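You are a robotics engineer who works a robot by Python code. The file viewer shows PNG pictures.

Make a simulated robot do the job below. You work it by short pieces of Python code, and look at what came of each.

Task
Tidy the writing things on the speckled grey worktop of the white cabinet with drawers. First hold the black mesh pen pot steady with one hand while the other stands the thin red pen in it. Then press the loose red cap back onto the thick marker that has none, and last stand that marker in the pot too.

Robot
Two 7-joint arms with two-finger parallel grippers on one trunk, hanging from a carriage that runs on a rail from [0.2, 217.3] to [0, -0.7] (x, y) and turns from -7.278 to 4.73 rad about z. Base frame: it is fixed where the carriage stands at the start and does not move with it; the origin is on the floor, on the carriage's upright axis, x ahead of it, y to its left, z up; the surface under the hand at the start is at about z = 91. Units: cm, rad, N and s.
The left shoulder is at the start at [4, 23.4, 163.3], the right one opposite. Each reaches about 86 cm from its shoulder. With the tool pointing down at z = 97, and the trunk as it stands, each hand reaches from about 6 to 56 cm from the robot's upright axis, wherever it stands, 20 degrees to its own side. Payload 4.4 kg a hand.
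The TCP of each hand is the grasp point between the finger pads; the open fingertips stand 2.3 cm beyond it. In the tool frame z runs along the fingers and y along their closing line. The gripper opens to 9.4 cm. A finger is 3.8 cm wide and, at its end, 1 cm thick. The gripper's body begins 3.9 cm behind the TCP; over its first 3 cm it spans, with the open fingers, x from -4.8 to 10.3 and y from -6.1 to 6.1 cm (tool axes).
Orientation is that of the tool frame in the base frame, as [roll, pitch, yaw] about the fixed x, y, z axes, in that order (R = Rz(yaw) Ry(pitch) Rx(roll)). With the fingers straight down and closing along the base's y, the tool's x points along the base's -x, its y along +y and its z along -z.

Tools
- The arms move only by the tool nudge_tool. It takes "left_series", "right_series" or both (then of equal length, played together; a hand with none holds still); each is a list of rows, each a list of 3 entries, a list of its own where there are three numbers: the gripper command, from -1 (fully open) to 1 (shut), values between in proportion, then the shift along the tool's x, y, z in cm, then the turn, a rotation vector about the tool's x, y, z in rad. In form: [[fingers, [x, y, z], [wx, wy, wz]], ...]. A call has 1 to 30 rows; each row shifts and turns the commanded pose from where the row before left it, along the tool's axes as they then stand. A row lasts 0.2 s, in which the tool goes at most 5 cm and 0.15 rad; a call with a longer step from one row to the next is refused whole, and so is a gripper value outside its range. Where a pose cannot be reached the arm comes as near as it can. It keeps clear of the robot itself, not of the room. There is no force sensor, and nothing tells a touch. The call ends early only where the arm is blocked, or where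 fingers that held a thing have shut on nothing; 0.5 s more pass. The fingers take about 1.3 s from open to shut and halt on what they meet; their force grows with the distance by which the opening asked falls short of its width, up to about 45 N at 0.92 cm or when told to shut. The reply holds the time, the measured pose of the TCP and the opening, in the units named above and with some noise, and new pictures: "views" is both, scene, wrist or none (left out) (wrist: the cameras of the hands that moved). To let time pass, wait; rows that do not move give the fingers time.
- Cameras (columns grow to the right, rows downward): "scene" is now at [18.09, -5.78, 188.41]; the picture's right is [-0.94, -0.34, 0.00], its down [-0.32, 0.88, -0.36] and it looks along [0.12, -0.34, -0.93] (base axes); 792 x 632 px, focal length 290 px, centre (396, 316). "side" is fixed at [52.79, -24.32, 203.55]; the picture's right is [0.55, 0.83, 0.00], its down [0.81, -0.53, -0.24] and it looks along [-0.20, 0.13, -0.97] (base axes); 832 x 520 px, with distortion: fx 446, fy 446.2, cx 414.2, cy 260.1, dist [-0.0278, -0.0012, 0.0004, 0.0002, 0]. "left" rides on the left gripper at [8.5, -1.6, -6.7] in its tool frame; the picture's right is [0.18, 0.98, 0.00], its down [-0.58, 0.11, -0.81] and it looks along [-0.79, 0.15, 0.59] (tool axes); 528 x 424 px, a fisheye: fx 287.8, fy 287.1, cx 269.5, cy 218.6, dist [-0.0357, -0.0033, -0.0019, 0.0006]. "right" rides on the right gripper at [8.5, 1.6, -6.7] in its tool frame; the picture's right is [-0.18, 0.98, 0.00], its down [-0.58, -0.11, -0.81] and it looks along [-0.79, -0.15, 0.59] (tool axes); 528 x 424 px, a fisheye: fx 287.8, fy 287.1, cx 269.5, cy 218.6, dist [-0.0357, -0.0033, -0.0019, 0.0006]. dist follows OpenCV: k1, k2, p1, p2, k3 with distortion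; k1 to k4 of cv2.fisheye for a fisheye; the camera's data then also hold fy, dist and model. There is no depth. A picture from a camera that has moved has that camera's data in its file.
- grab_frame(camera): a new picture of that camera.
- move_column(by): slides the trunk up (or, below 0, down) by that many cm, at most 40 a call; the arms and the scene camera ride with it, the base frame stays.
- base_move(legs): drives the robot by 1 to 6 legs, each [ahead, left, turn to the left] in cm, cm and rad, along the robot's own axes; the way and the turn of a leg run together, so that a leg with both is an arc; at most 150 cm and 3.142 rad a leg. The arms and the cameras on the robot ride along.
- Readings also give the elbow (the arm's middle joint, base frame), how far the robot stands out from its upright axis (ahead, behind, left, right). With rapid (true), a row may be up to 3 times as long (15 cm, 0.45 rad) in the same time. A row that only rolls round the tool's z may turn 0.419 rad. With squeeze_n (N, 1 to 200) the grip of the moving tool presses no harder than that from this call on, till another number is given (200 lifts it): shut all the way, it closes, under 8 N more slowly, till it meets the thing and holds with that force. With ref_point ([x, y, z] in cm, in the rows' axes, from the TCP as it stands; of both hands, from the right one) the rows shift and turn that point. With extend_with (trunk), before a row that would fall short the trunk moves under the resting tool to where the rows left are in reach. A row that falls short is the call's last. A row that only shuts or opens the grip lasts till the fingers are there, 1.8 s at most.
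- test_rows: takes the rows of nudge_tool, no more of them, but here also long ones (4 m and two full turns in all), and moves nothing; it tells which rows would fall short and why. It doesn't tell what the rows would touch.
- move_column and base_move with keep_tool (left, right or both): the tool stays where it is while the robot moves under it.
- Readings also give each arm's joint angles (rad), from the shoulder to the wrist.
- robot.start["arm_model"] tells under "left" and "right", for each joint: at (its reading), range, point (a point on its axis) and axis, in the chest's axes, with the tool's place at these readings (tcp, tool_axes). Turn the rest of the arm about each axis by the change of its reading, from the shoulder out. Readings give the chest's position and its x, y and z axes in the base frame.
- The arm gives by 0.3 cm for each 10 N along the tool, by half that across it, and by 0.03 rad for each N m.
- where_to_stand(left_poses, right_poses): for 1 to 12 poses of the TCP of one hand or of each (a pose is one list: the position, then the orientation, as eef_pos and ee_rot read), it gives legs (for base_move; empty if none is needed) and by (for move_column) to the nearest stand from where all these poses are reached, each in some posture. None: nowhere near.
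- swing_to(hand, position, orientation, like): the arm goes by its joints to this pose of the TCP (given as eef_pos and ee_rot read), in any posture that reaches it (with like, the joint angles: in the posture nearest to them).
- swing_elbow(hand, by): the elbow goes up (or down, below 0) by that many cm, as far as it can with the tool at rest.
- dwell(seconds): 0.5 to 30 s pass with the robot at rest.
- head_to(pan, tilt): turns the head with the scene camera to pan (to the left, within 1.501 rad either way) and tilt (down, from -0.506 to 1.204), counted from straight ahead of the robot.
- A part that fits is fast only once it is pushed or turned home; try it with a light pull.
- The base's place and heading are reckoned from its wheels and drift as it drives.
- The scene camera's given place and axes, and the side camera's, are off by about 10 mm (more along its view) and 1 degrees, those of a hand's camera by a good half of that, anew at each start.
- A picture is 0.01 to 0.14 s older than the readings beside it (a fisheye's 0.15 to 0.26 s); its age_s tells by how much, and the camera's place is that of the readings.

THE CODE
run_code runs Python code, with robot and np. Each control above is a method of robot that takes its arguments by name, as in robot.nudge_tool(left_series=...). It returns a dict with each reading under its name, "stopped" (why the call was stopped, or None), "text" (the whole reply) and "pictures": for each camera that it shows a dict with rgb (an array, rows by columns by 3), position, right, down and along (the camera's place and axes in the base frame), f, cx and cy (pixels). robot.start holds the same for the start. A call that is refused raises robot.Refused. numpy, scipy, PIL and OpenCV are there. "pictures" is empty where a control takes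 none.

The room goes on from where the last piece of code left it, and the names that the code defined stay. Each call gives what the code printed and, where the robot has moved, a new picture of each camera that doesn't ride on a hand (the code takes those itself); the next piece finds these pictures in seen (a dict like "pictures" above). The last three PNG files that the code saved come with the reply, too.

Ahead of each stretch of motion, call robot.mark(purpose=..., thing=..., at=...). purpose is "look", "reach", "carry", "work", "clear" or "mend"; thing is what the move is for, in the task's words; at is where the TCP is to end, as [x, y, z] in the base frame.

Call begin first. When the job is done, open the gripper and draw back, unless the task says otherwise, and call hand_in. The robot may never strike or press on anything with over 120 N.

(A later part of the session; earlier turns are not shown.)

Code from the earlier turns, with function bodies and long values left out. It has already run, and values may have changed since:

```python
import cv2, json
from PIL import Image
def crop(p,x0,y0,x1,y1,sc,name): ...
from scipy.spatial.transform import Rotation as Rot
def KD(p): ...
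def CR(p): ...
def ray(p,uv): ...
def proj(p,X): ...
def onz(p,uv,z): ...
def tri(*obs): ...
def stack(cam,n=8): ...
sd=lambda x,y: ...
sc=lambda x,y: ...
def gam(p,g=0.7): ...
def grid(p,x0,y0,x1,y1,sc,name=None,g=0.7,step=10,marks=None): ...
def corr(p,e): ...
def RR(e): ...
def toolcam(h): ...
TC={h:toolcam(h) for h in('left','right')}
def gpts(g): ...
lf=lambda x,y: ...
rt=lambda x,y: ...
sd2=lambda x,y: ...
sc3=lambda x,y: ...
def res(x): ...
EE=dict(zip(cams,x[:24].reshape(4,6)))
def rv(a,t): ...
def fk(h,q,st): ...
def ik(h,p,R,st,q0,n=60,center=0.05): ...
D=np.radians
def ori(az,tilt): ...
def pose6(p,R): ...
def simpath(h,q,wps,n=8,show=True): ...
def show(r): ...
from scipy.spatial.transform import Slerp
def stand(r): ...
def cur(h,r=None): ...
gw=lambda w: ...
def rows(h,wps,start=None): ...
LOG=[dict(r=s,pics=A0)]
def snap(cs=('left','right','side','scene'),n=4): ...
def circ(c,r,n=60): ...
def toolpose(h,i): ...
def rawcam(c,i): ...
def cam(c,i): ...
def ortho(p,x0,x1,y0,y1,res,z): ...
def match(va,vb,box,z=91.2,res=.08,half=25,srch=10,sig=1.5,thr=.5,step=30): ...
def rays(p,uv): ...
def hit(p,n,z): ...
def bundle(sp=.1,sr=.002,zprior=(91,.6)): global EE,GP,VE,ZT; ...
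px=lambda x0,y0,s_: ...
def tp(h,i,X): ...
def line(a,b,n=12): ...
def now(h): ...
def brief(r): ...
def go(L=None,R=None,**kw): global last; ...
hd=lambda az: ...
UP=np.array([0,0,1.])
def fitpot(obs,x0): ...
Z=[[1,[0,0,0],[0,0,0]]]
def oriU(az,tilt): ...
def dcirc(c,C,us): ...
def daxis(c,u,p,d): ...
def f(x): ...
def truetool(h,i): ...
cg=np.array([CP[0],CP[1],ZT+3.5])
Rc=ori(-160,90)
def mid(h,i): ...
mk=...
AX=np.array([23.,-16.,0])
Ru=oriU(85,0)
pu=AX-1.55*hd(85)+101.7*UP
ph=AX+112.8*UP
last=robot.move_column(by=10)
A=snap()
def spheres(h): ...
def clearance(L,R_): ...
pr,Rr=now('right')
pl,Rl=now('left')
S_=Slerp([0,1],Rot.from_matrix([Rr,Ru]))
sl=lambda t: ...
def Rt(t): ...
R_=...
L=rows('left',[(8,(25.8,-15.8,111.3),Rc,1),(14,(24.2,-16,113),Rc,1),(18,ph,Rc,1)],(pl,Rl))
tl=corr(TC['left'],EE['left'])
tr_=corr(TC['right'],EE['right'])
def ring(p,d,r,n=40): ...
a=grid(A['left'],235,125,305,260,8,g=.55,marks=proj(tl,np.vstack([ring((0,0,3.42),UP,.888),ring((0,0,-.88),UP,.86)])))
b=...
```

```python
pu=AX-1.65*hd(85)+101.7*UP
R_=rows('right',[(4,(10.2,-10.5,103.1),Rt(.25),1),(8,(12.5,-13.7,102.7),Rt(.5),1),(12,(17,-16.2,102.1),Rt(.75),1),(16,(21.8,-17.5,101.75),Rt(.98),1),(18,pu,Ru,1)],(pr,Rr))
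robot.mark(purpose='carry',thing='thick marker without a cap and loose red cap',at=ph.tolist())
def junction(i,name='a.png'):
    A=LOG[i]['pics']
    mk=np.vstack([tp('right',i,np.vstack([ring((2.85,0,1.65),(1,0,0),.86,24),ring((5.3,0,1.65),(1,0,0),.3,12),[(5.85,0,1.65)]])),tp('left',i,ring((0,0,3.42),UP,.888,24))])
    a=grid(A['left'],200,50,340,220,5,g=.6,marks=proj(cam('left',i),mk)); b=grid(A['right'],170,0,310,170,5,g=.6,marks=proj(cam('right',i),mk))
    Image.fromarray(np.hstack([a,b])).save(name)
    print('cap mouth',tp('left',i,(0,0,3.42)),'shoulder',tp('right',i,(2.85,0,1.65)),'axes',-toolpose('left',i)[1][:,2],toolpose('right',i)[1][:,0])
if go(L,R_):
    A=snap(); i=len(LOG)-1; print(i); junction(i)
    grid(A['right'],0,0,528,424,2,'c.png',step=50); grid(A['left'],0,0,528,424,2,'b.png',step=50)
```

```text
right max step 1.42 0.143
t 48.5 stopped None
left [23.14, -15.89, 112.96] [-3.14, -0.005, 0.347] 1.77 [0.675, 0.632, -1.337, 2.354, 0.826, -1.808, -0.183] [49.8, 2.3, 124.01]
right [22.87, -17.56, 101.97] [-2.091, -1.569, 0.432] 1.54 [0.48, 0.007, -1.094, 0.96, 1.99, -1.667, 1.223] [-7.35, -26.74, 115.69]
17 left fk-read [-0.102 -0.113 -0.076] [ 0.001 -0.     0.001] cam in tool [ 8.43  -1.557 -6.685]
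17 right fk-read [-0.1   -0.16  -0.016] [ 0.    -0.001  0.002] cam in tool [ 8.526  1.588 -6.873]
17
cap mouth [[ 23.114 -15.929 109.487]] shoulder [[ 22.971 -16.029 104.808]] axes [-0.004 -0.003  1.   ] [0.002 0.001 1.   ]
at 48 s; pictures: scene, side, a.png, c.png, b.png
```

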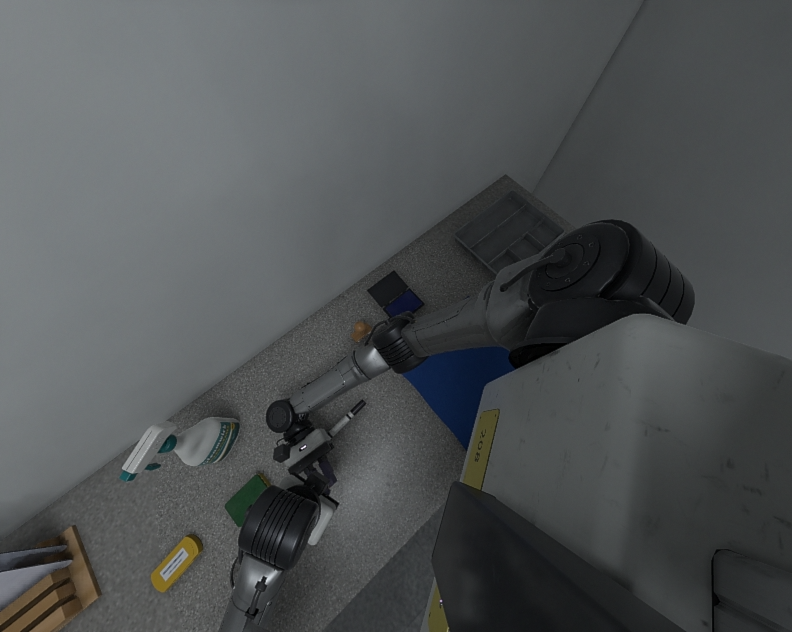

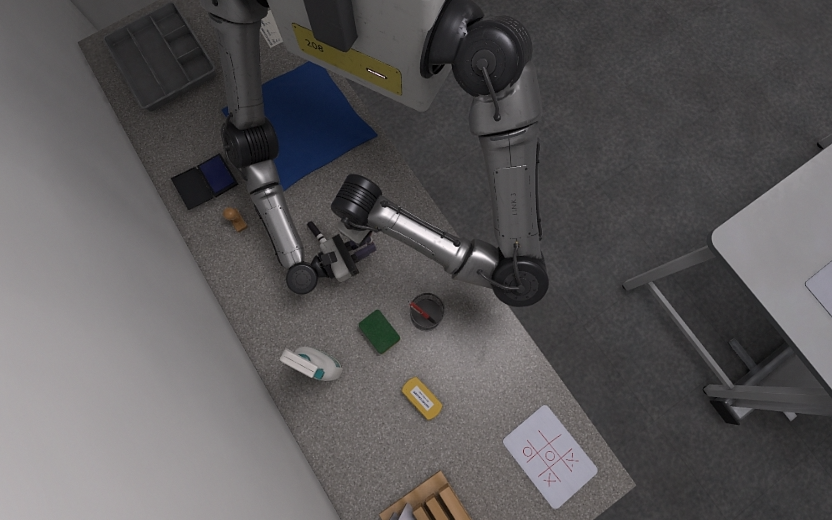

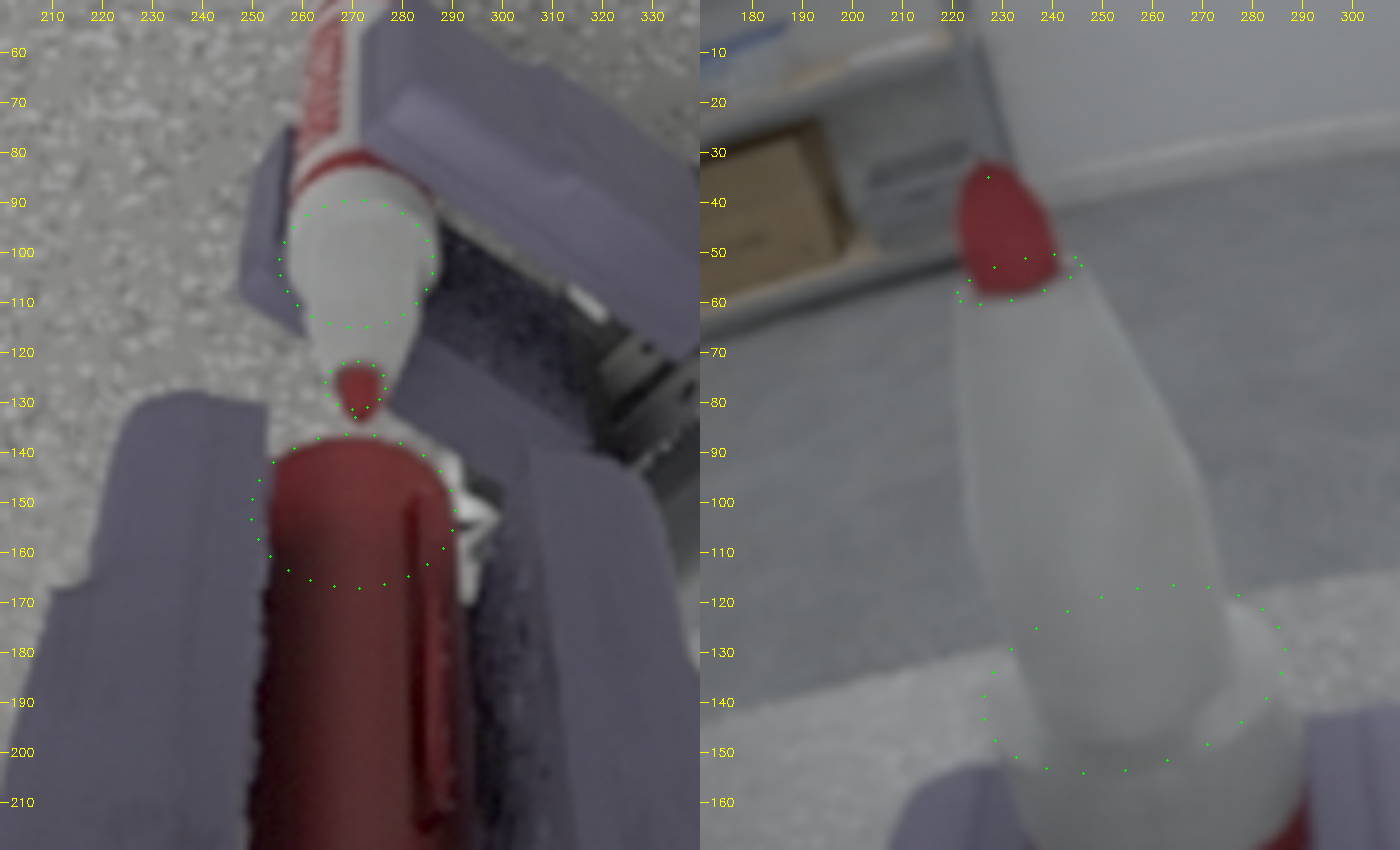

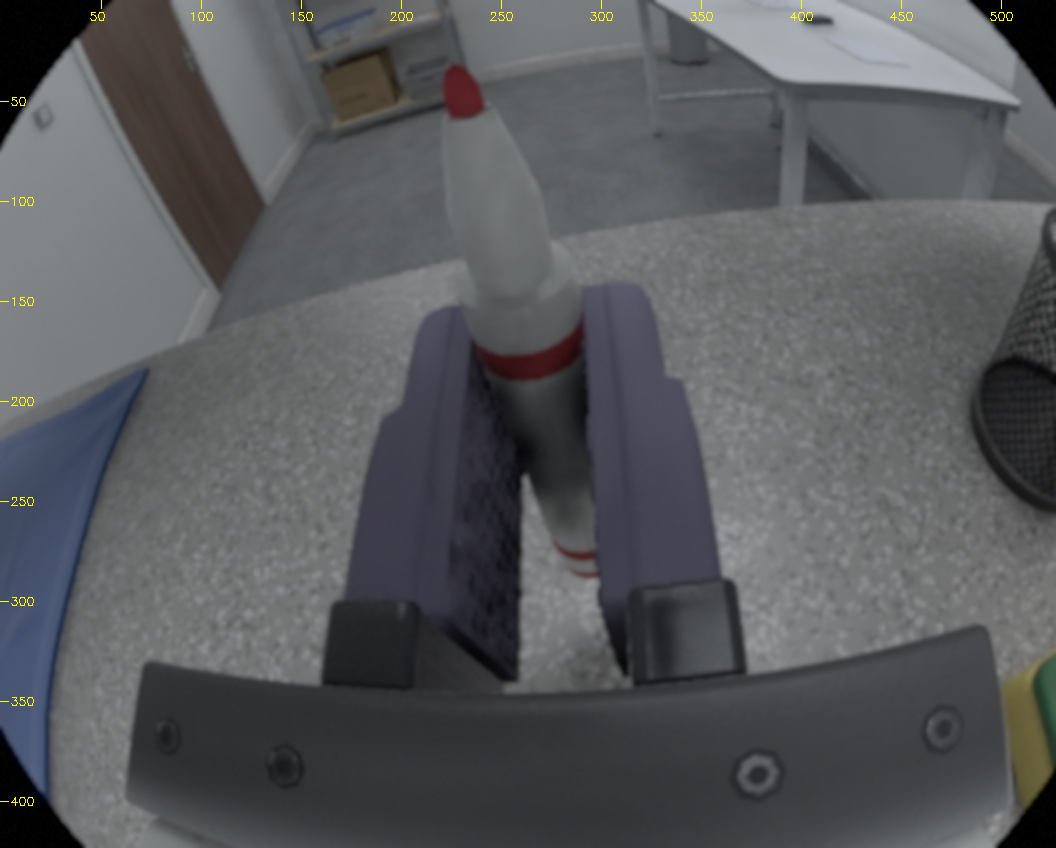

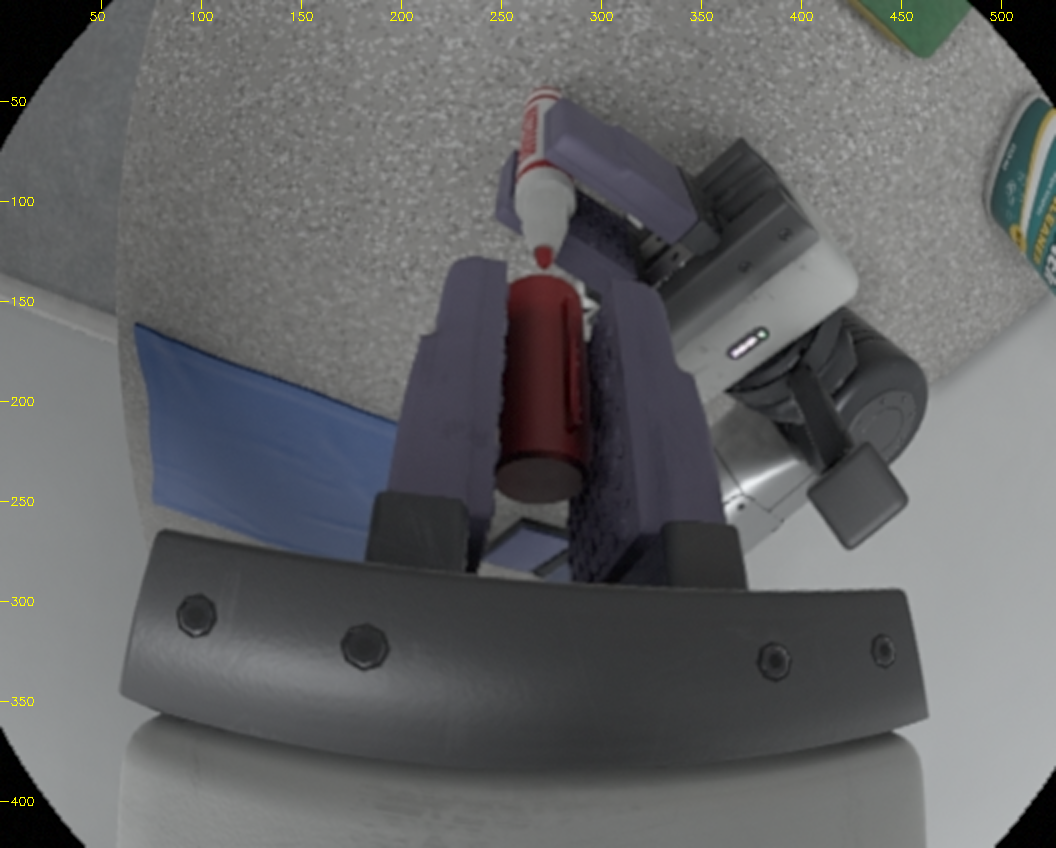

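```python
def shift(h,d,n,g=1,R1=None):
    p,R=now(h); return rows(h,[(n,p+np.array(d),R if R1 is None else R1,g)],(p,R))
pl,Rl=now('left')
L=rows('left',[(2,pl+[-.13,-.13,-1.3],Rl,1),(4,pl+[-.13,-.13,-2.4],Rl,1)],(pl,Rl))
robot.mark(purpose='work',thing='loose red cap onto the thick marker',at=[23.0,-16.05,108.2])
if go(L):
    A=snap(); i=len(LOG)-1; print(i); junction(i)
    grid(A['right'],170,0,310,110,8,'b.png',g=.6)
```

```text
left max step 0.69 0.0
t 49.8 stopped None
left [22.96, -15.94, 110.42] [-3.14, -0.005, 0.347] 1.77 [0.646, 0.63, -1.368, 2.306, 0.771, -1.758, -0.209] [49.38, 3.01, 122.81]
right [22.9, -17.61, 101.97] [-2.299, -1.568, 0.642] 1.54 [0.48, 0.007, -1.094, 0.956, 1.99, -1.667, 1.222] [-7.35, -26.74, 115.69]
18 left fk-read [-0.194 -0.087  0.07 ] [ 0.001  0.    -0.001] cam in tool [ 8.36  -1.626 -6.916]
18 right fk-read [-0.155 -0.148 -0.125] [ 0.001  0.001 -0.002] cam in tool [ 8.52   1.56  -6.886]
18
cap mouth [[ 22.878 -15.951 107.066]] shoulder [[ 22.984 -16.076 104.77 ]] axes [-0.004 -0.004  1.   ] [0.003 0.002 1.   ]
at 50 s; pictures: scene, side, a.png, b.png
```

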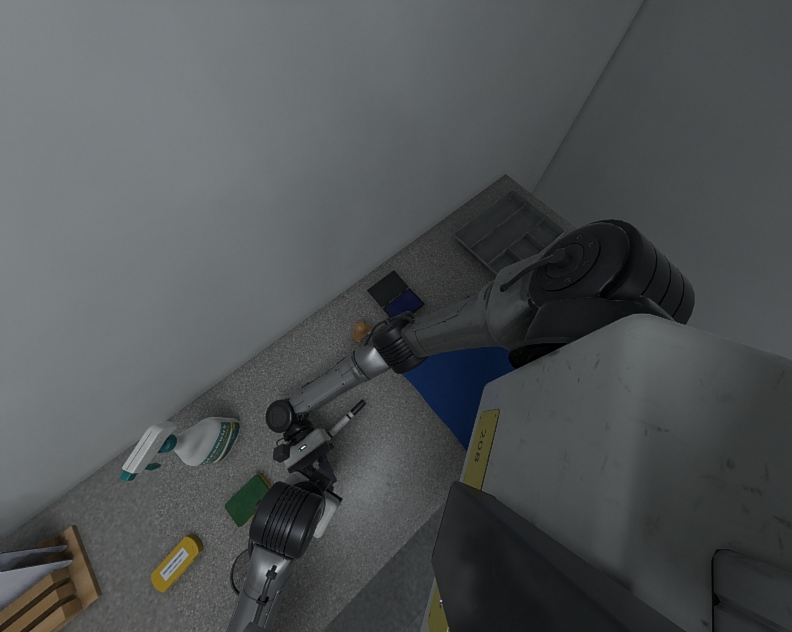

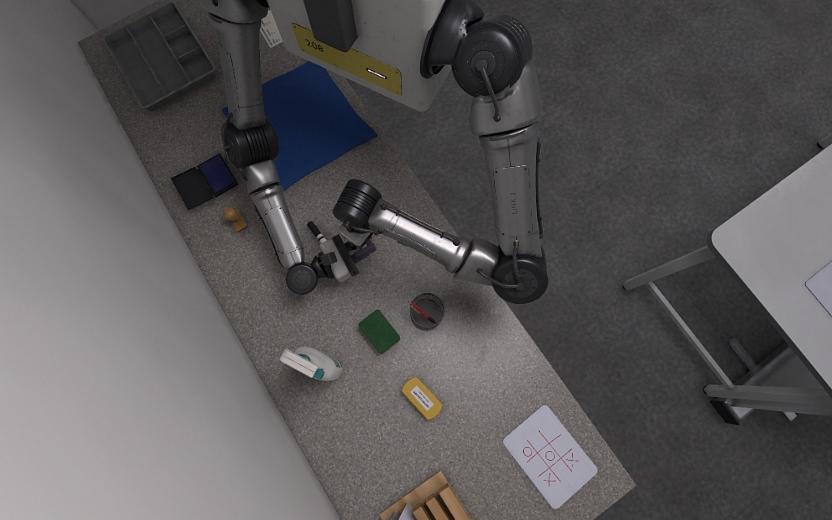

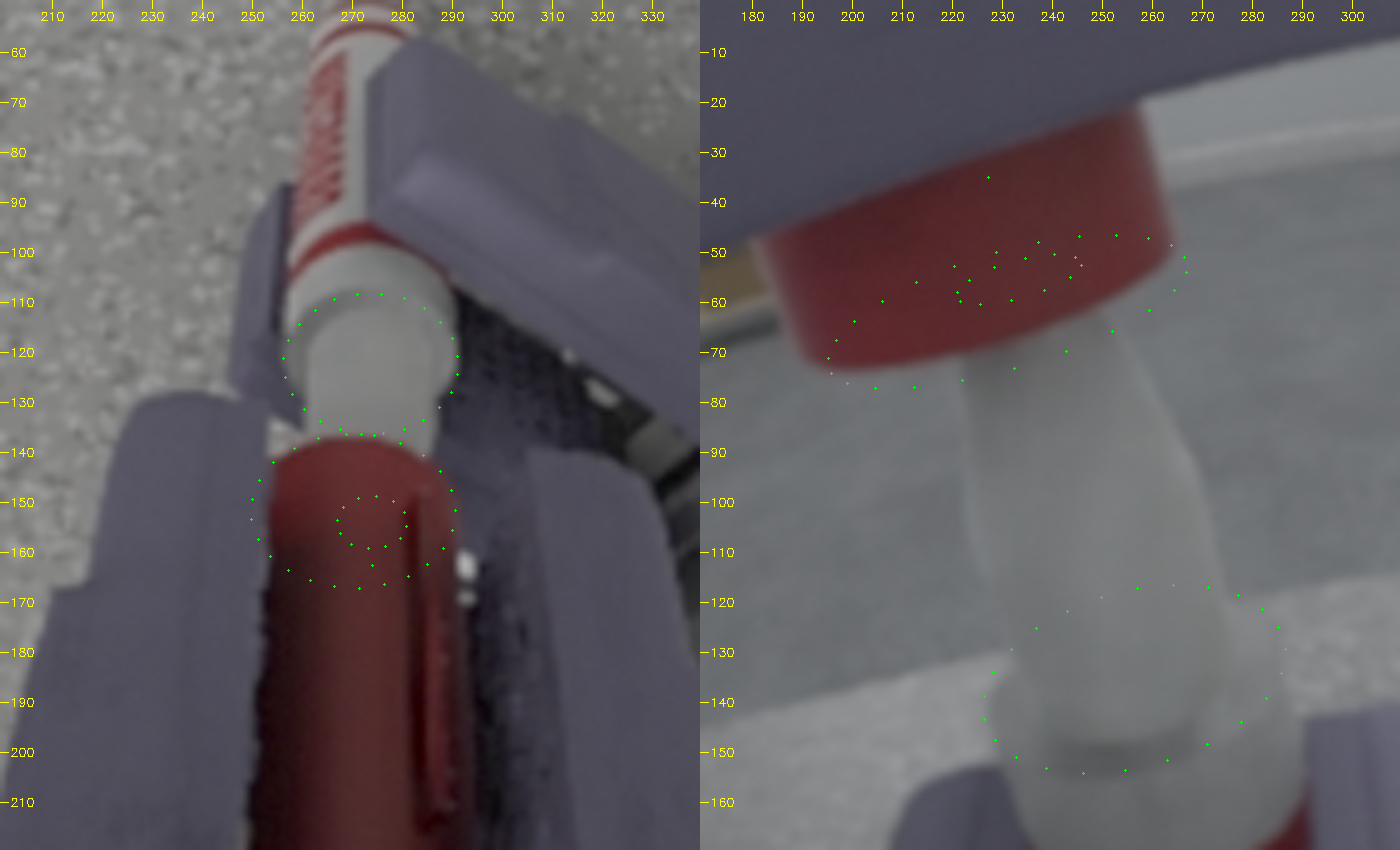

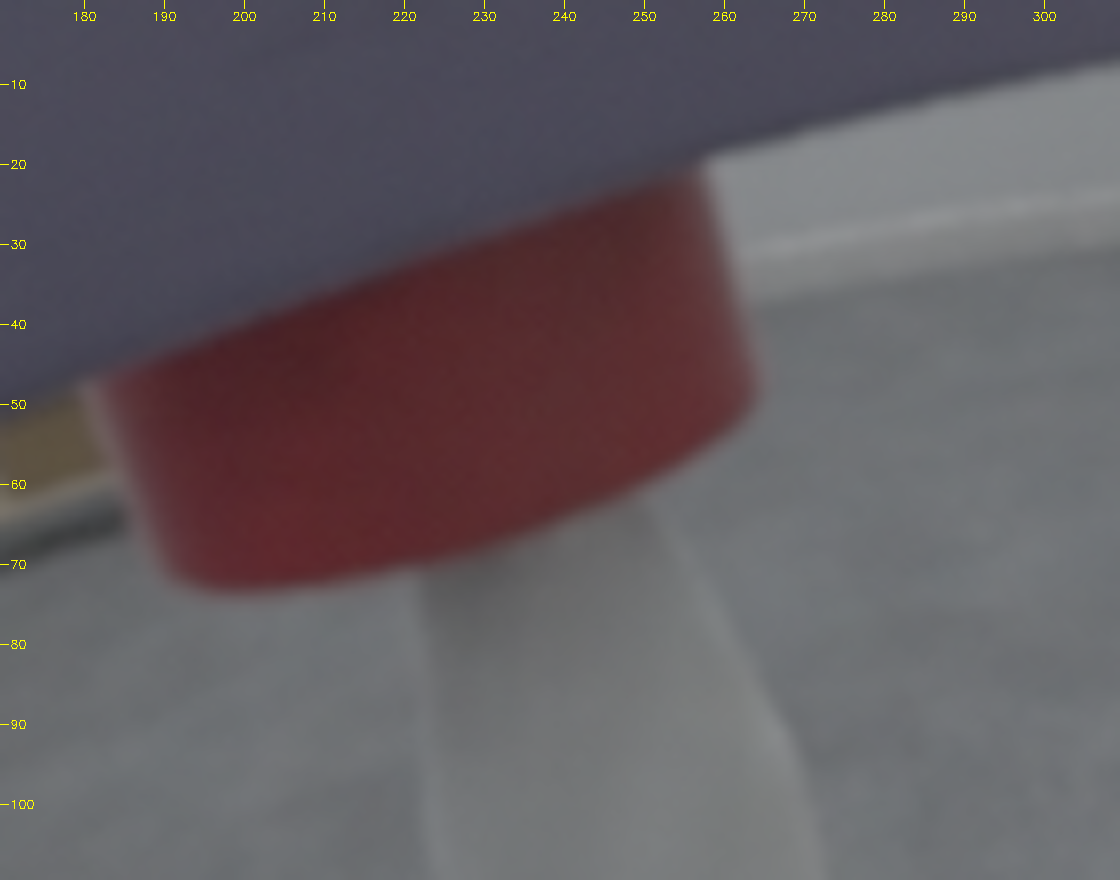

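```python
pl,Rl=now('left')
L=rows('left',[(2,pl+[.18,-.06,-.5],Rl,1),(6,pl+[.18,-.06,-2.0],Rl,1)],(pl,Rl))
robot.mark(purpose='work',thing='loose red cap onto the thick marker',at=[23.0,-16.05,108.2])
if go(L):
    A=snap(); i=len(LOG)-1; print(i); junction(i)
    grid(A['right'],0,0,528,424,2,'c.png',step=50); grid(A['left'],0,0,528,424,2,'b.png',step=50)
```

```text
left max step 0.44 0.0
t 51.3 stopped None
left [23.11, -16.01, 108.49] [-3.14, -0.005, 0.347] 1.77 [0.625, 0.635, -1.386, 2.26, 0.733, -1.709, -0.237] [49.05, 3.81, 122.65]
right [22.9, -17.6, 101.96] [-2.366, -1.567, 0.708] 1.54 [0.48, 0.007, -1.094, 0.958, 1.99, -1.667, 1.223] [-7.35, -26.74, 115.69]
19 left fk-read [-0.152 -0.164 -0.015] [-0.001  0.    -0.001] cam in tool [ 8.365 -1.496 -6.696]
19 right fk-read [-0.147 -0.133 -0.06 ] [ 0.002 -0.001  0.   ] cam in tool [ 8.526  1.56  -6.871]
19
cap mouth [[ 23.053 -16.092 105.041]] shoulder [[ 22.986 -16.054 104.783]] axes [-0.004 -0.002  1.   ] [0.003 0.002 1.   ]
at 51 s; pictures: scene, side, a.png, c.png, b.png
```

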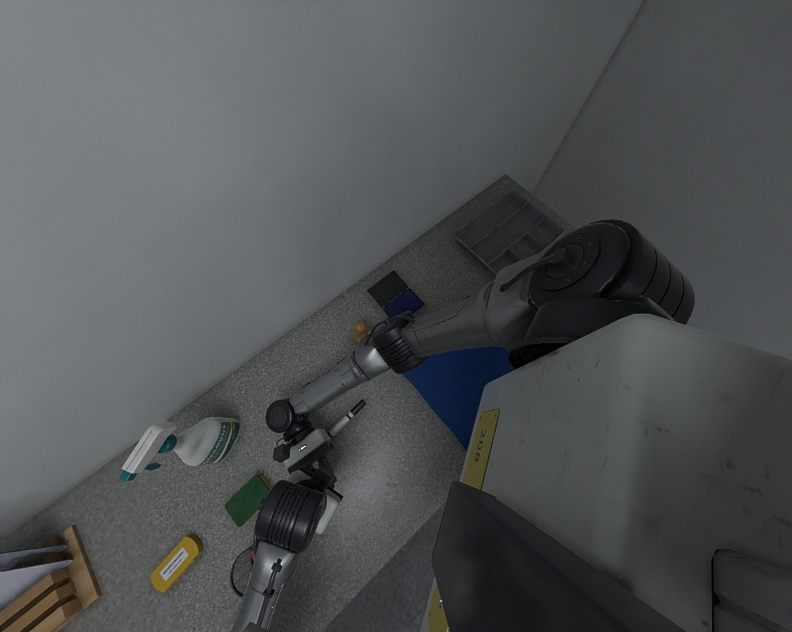

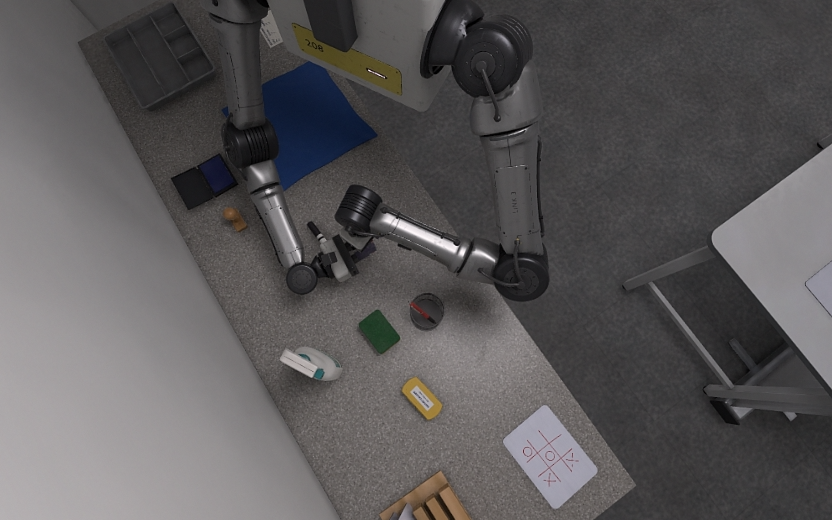

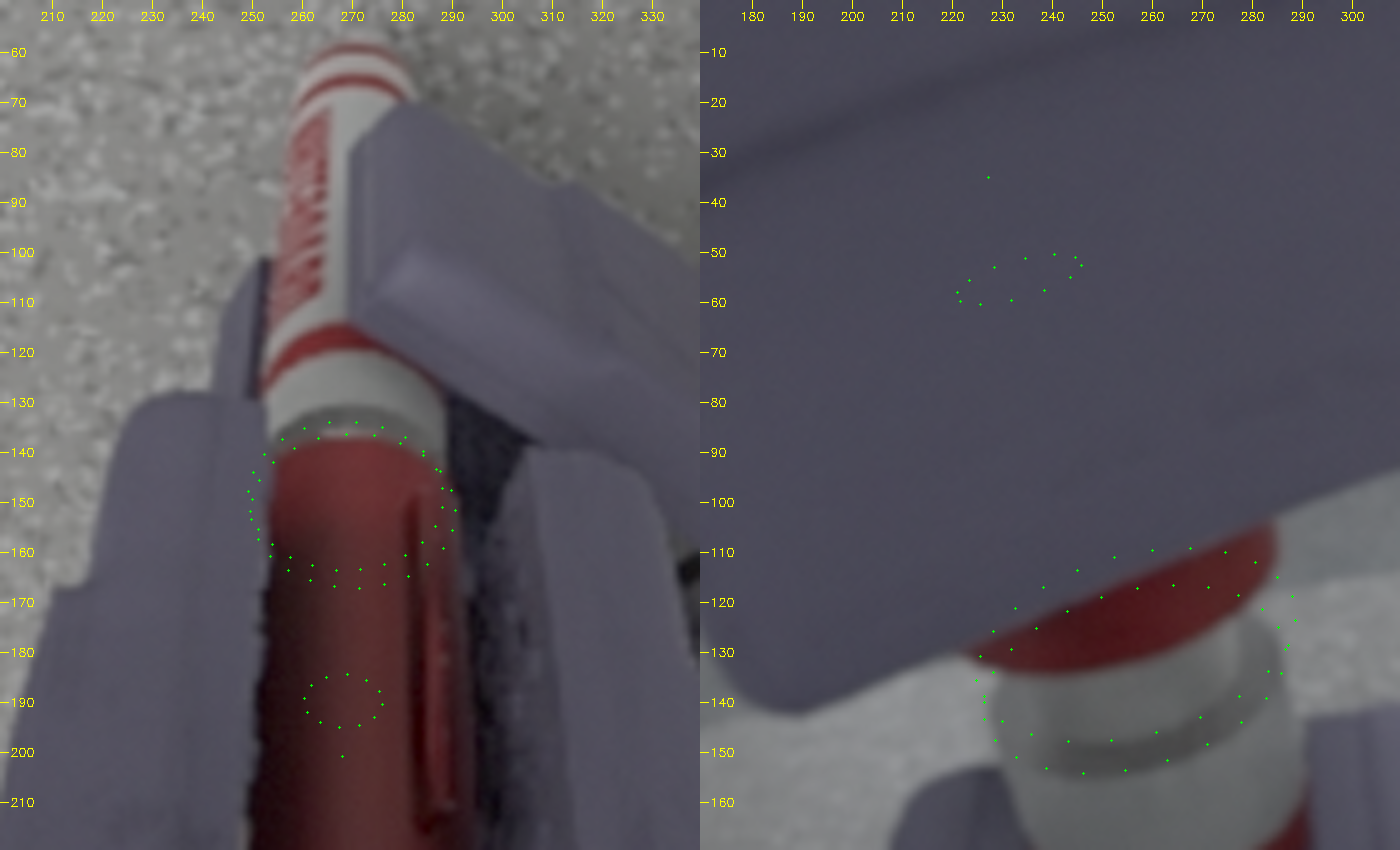

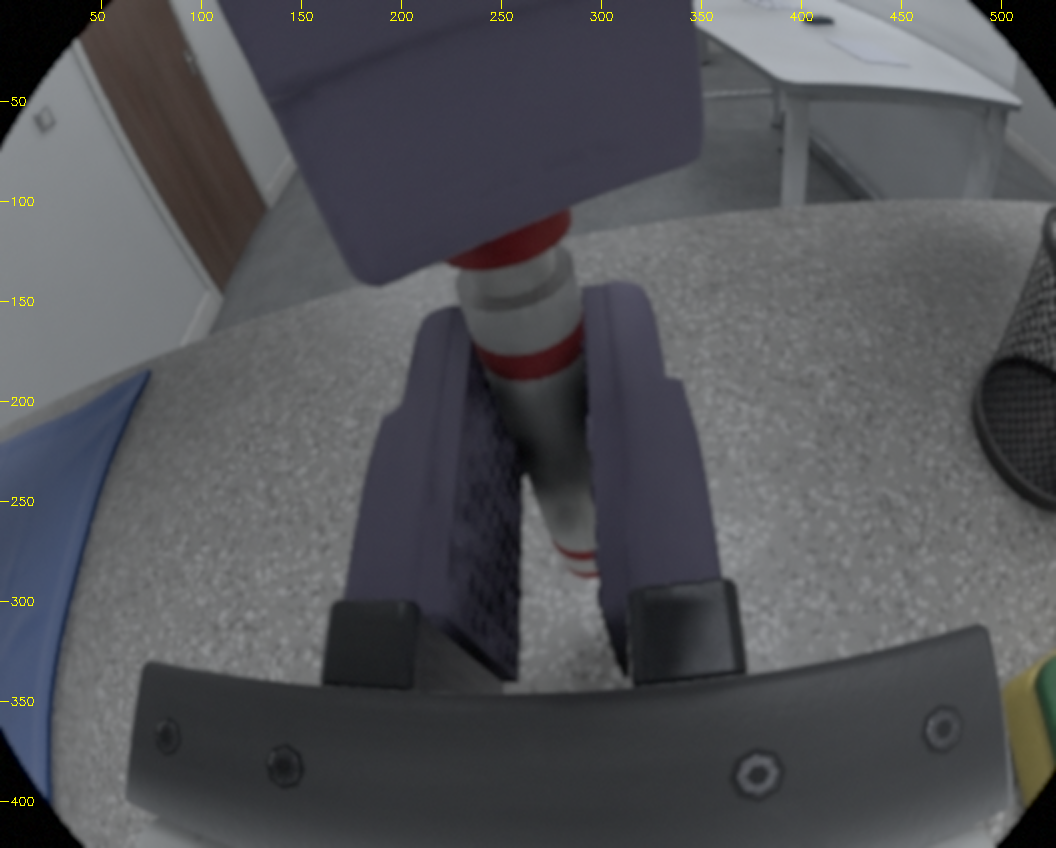

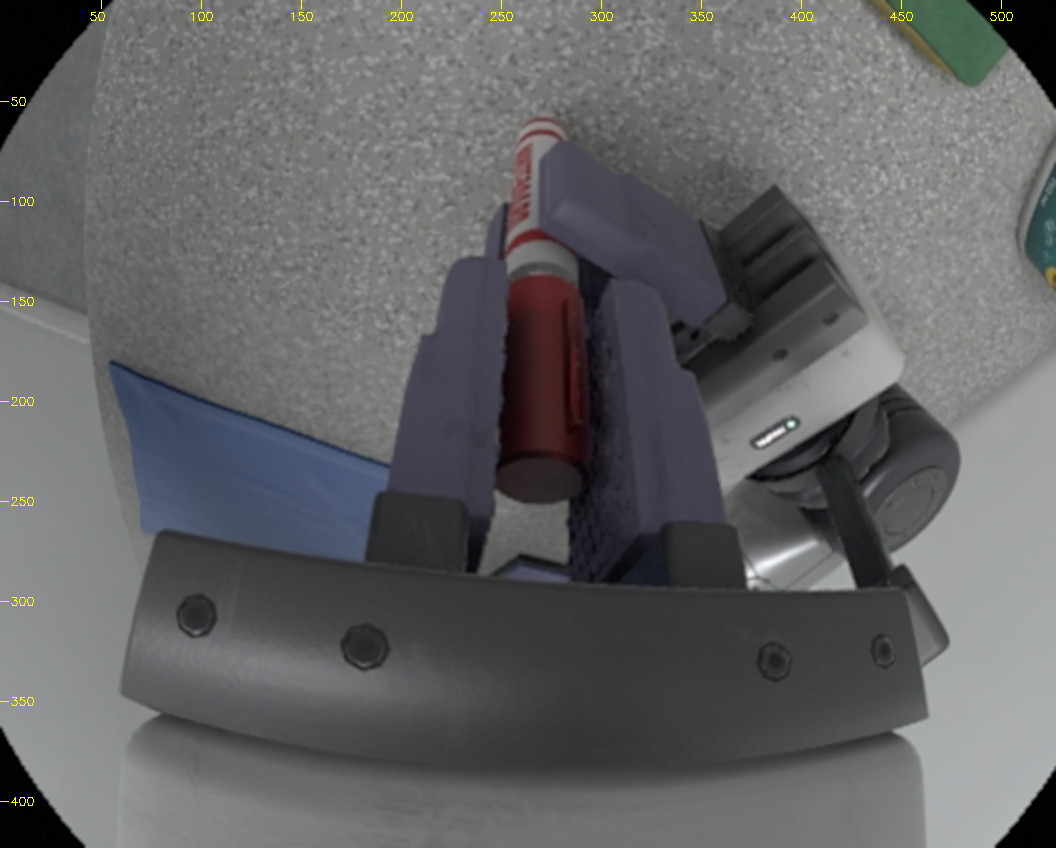

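```python
zl0,zr0=now('left')[0][2],now('right')[0][2]
L=[[1,[0,0,d],[0,0,0]] for d in(.4,.4,.35,.35,.3,.25)]
robot.mark(purpose='work',thing='loose red cap onto the thick marker',at=[23.05,-16.05,107.5])
if go(L):
    A=snap(); i=len(LOG)-1; print(i); junction(i); print('dz',now('left')[0][2]-zl0,now('right')[0][2]-zr0)
    grid(A['right'],0,0,528,424,2,'c.png',step=50); grid(A['left'],0,0,528,424,2,'b.png',step=50)
```

```text
t 52.7 stopped None
left [22.97, -16.27, 107.58] [3.138, 0.003, 0.345] 1.77 [0.614, 0.635, -1.395, 2.241, 0.714, -1.679, -0.248] [49.15, 3.69, 122.48]
right [22.73, -17.84, 101.27] [-2.677, -1.557, 1.017] 1.54 [0.482, 0.005, -1.098, 0.941, 1.981, -1.665, 1.211] [-7.34, -27.03, 115.87]
20 left fk-read [-0.169  0.024 -0.014] [-0.     0.002 -0.001] cam in tool [ 8.491 -1.571 -6.741]
20 right fk-read [-0.084 -0.008  0.066] [-0.    -0.001  0.001] cam in tool [ 8.508  1.532 -6.71 ]
20
cap mouth [[ 22.919 -16.28  104.145]] shoulder [[ 22.854 -16.169 104.111]] axes [0.003 0.005 1.   ] [0.007 0.012 1.   ]
dz -0.8957730112250175 -0.654564759442934
at 53 s; pictures: scene, side, a.png, c.png, b.png
```

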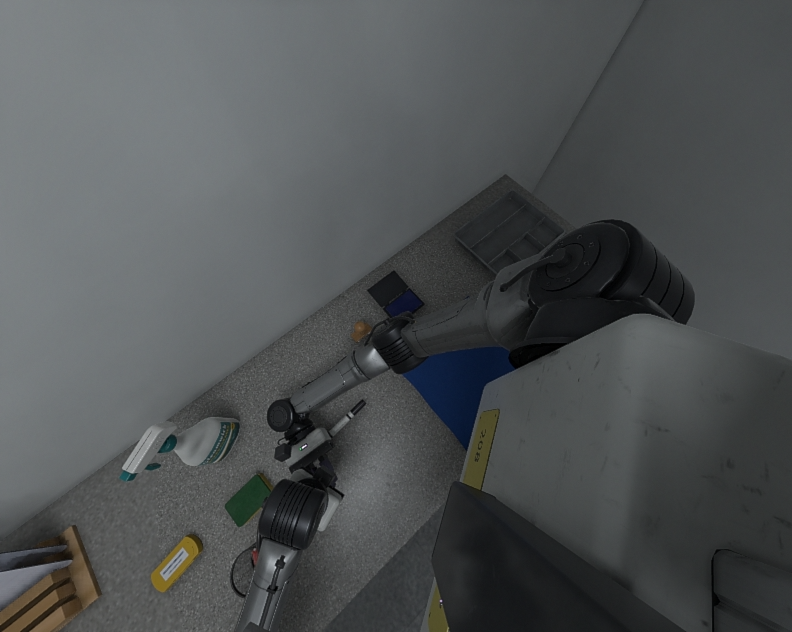

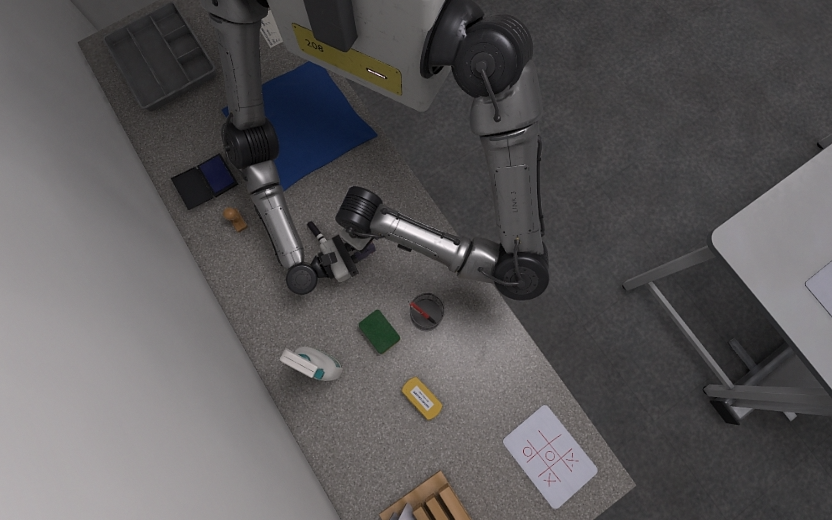

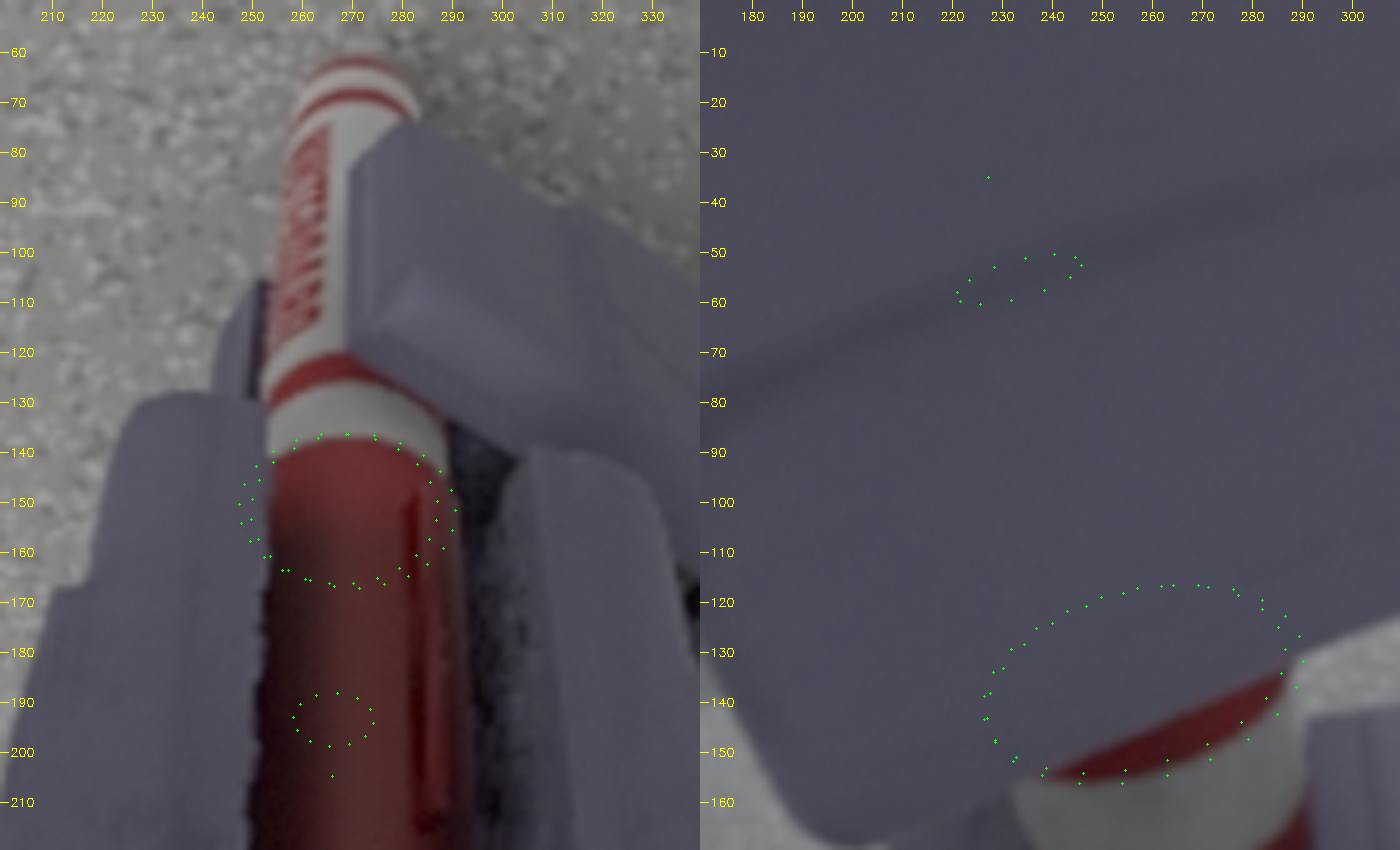

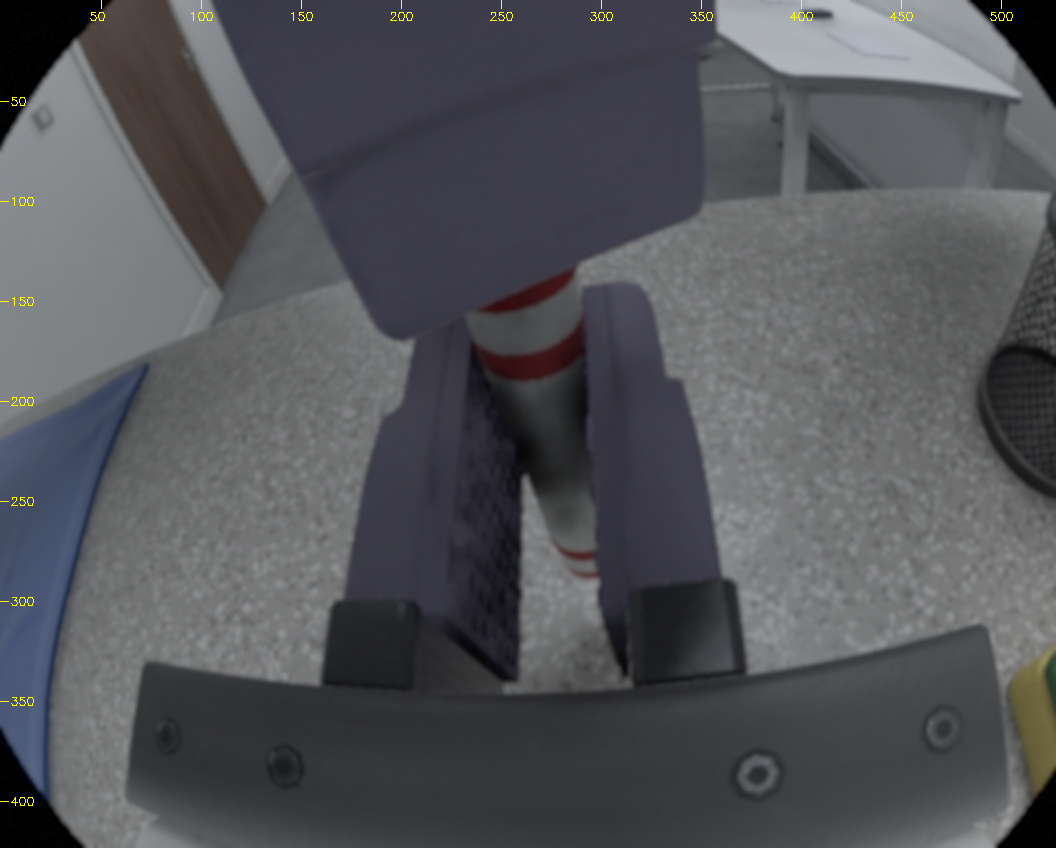

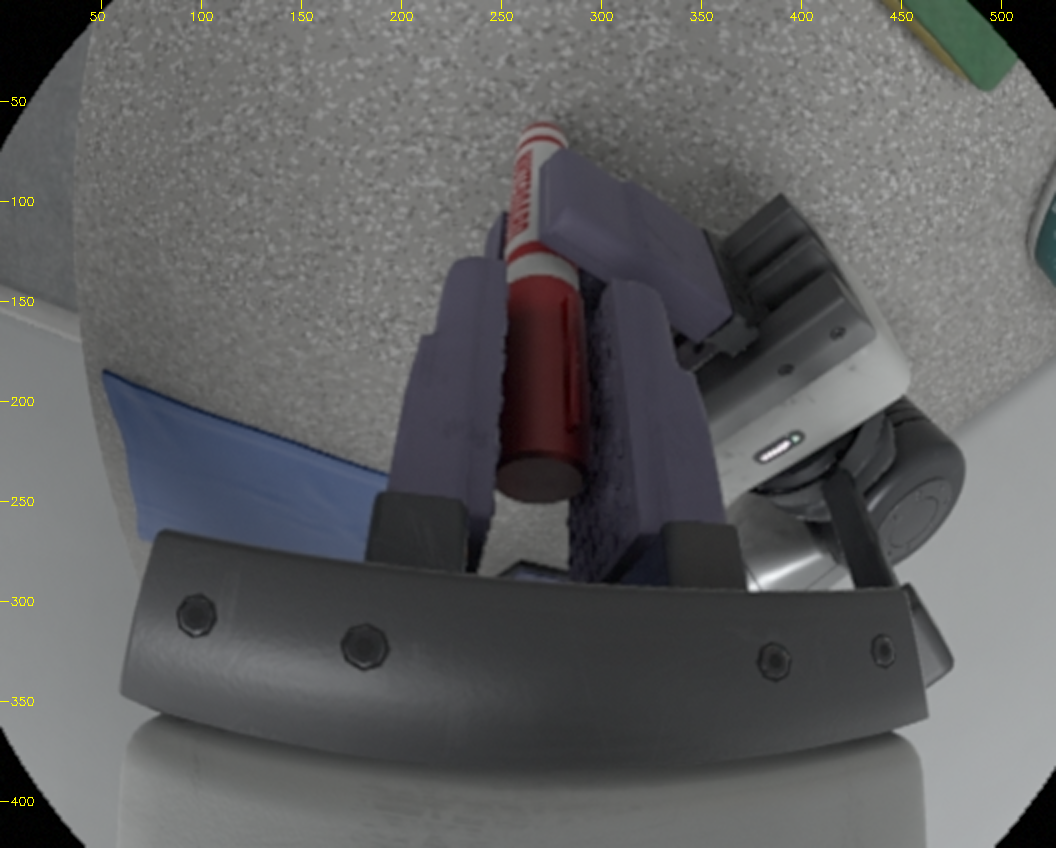

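```python
robot.mark(purpose='work',thing='red cap on the thick marker (light pull)',at=[23.05,-16.05,108.4])
if go([[1,[0,0,-.45],[0,0,0]]]*2):
    dl,dr=now('left')[0][2]-zl0,now('right')[0][2]-zr0; print('dz',dl,dr)
    if dr<-.12:
        go([[1,[0,0,-.32],[0,0,0]]]*3)
    A=snap(); i=len(LOG)-1; print(i); junction(i); print('dz',now('left')[0][2]-zl0,now('right')[0][2]-zr0)
    grid(A['right'],0,0,528,424,2,'c.png',step=50)
    def bgshift(a,b):
        f=lambda p:np.ascontiguousarray(p['rgb'][10:130,370:490].mean(2)); return cv2.phaseCorrelate(f(a),f(b),cv2.createHanningWindow((120,120),cv2.CV_64F))
    for k in(18,19,20,i): print(k,bgshift(LOG[17]['pics']['right'],LOG[k]['pics']['right']))
```

```text
t 53.5 stopped None
left [22.95, -16.17, 108.06] [3.137, -0.001, 0.347] 1.77 [0.618, 0.637, -1.391, 2.251, 0.721, -1.695, -0.243] [49.01, 3.32, 122.45]
right [22.94, -17.81, 101.77] [2.886, -1.565, 1.74] 1.54 [0.482, 0.005, -1.094, 0.951, 1.986, -1.667, 1.215] [-7.34, -27.03, 115.87]
dz -0.4870080579402014 -0.21293685572941
t 54.4 stopped None
left [23.17, -16.12, 108.39] [3.14, -0.004, 0.348] 1.77 [0.623, 0.635, -1.388, 2.257, 0.73, -1.705, -0.239] [49.11, 3.37, 122.53]
right [22.88, -17.67, 102.11] [0.946, -1.563, -2.602] 1.54 [0.482, 0.005, -1.093, 0.96, 1.993, -1.669, 1.222] [-7.27, -26.9, 115.74]
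22 left fk-read [-0.229 -0.042 -0.076] [ 0.002  0.001 -0.002] cam in tool [ 8.419 -1.689 -6.559]
22 right fk-read [ 0.022 -0.077  0.026] [-0.002  0.003 -0.   ] cam in tool [ 8.461  1.624 -6.833]
22
cap mouth [[ 23.079 -16.1   104.875]] shoulder [[ 23.022 -16.111 104.946]] axes [-0.003 -0.001  1.   ] [-0.005 -0.003  1.   ]
dz -0.1653782294154098 0.15442963083276595
18 ((0.5535735465316023, 0.3709494771335855), 0.9044279741650478)
19 ((0.5558985784753361, 0.19020185717854332), 0.8806518411975967)
20 ((0.2447172289022177, -3.66907204018532), 0.7215774557606677)
22 ((0.1746869158086568, 1.3903880780212887), 0.8728681829801155)
at 54 s; pictures: scene, side, a.png, c.png
```

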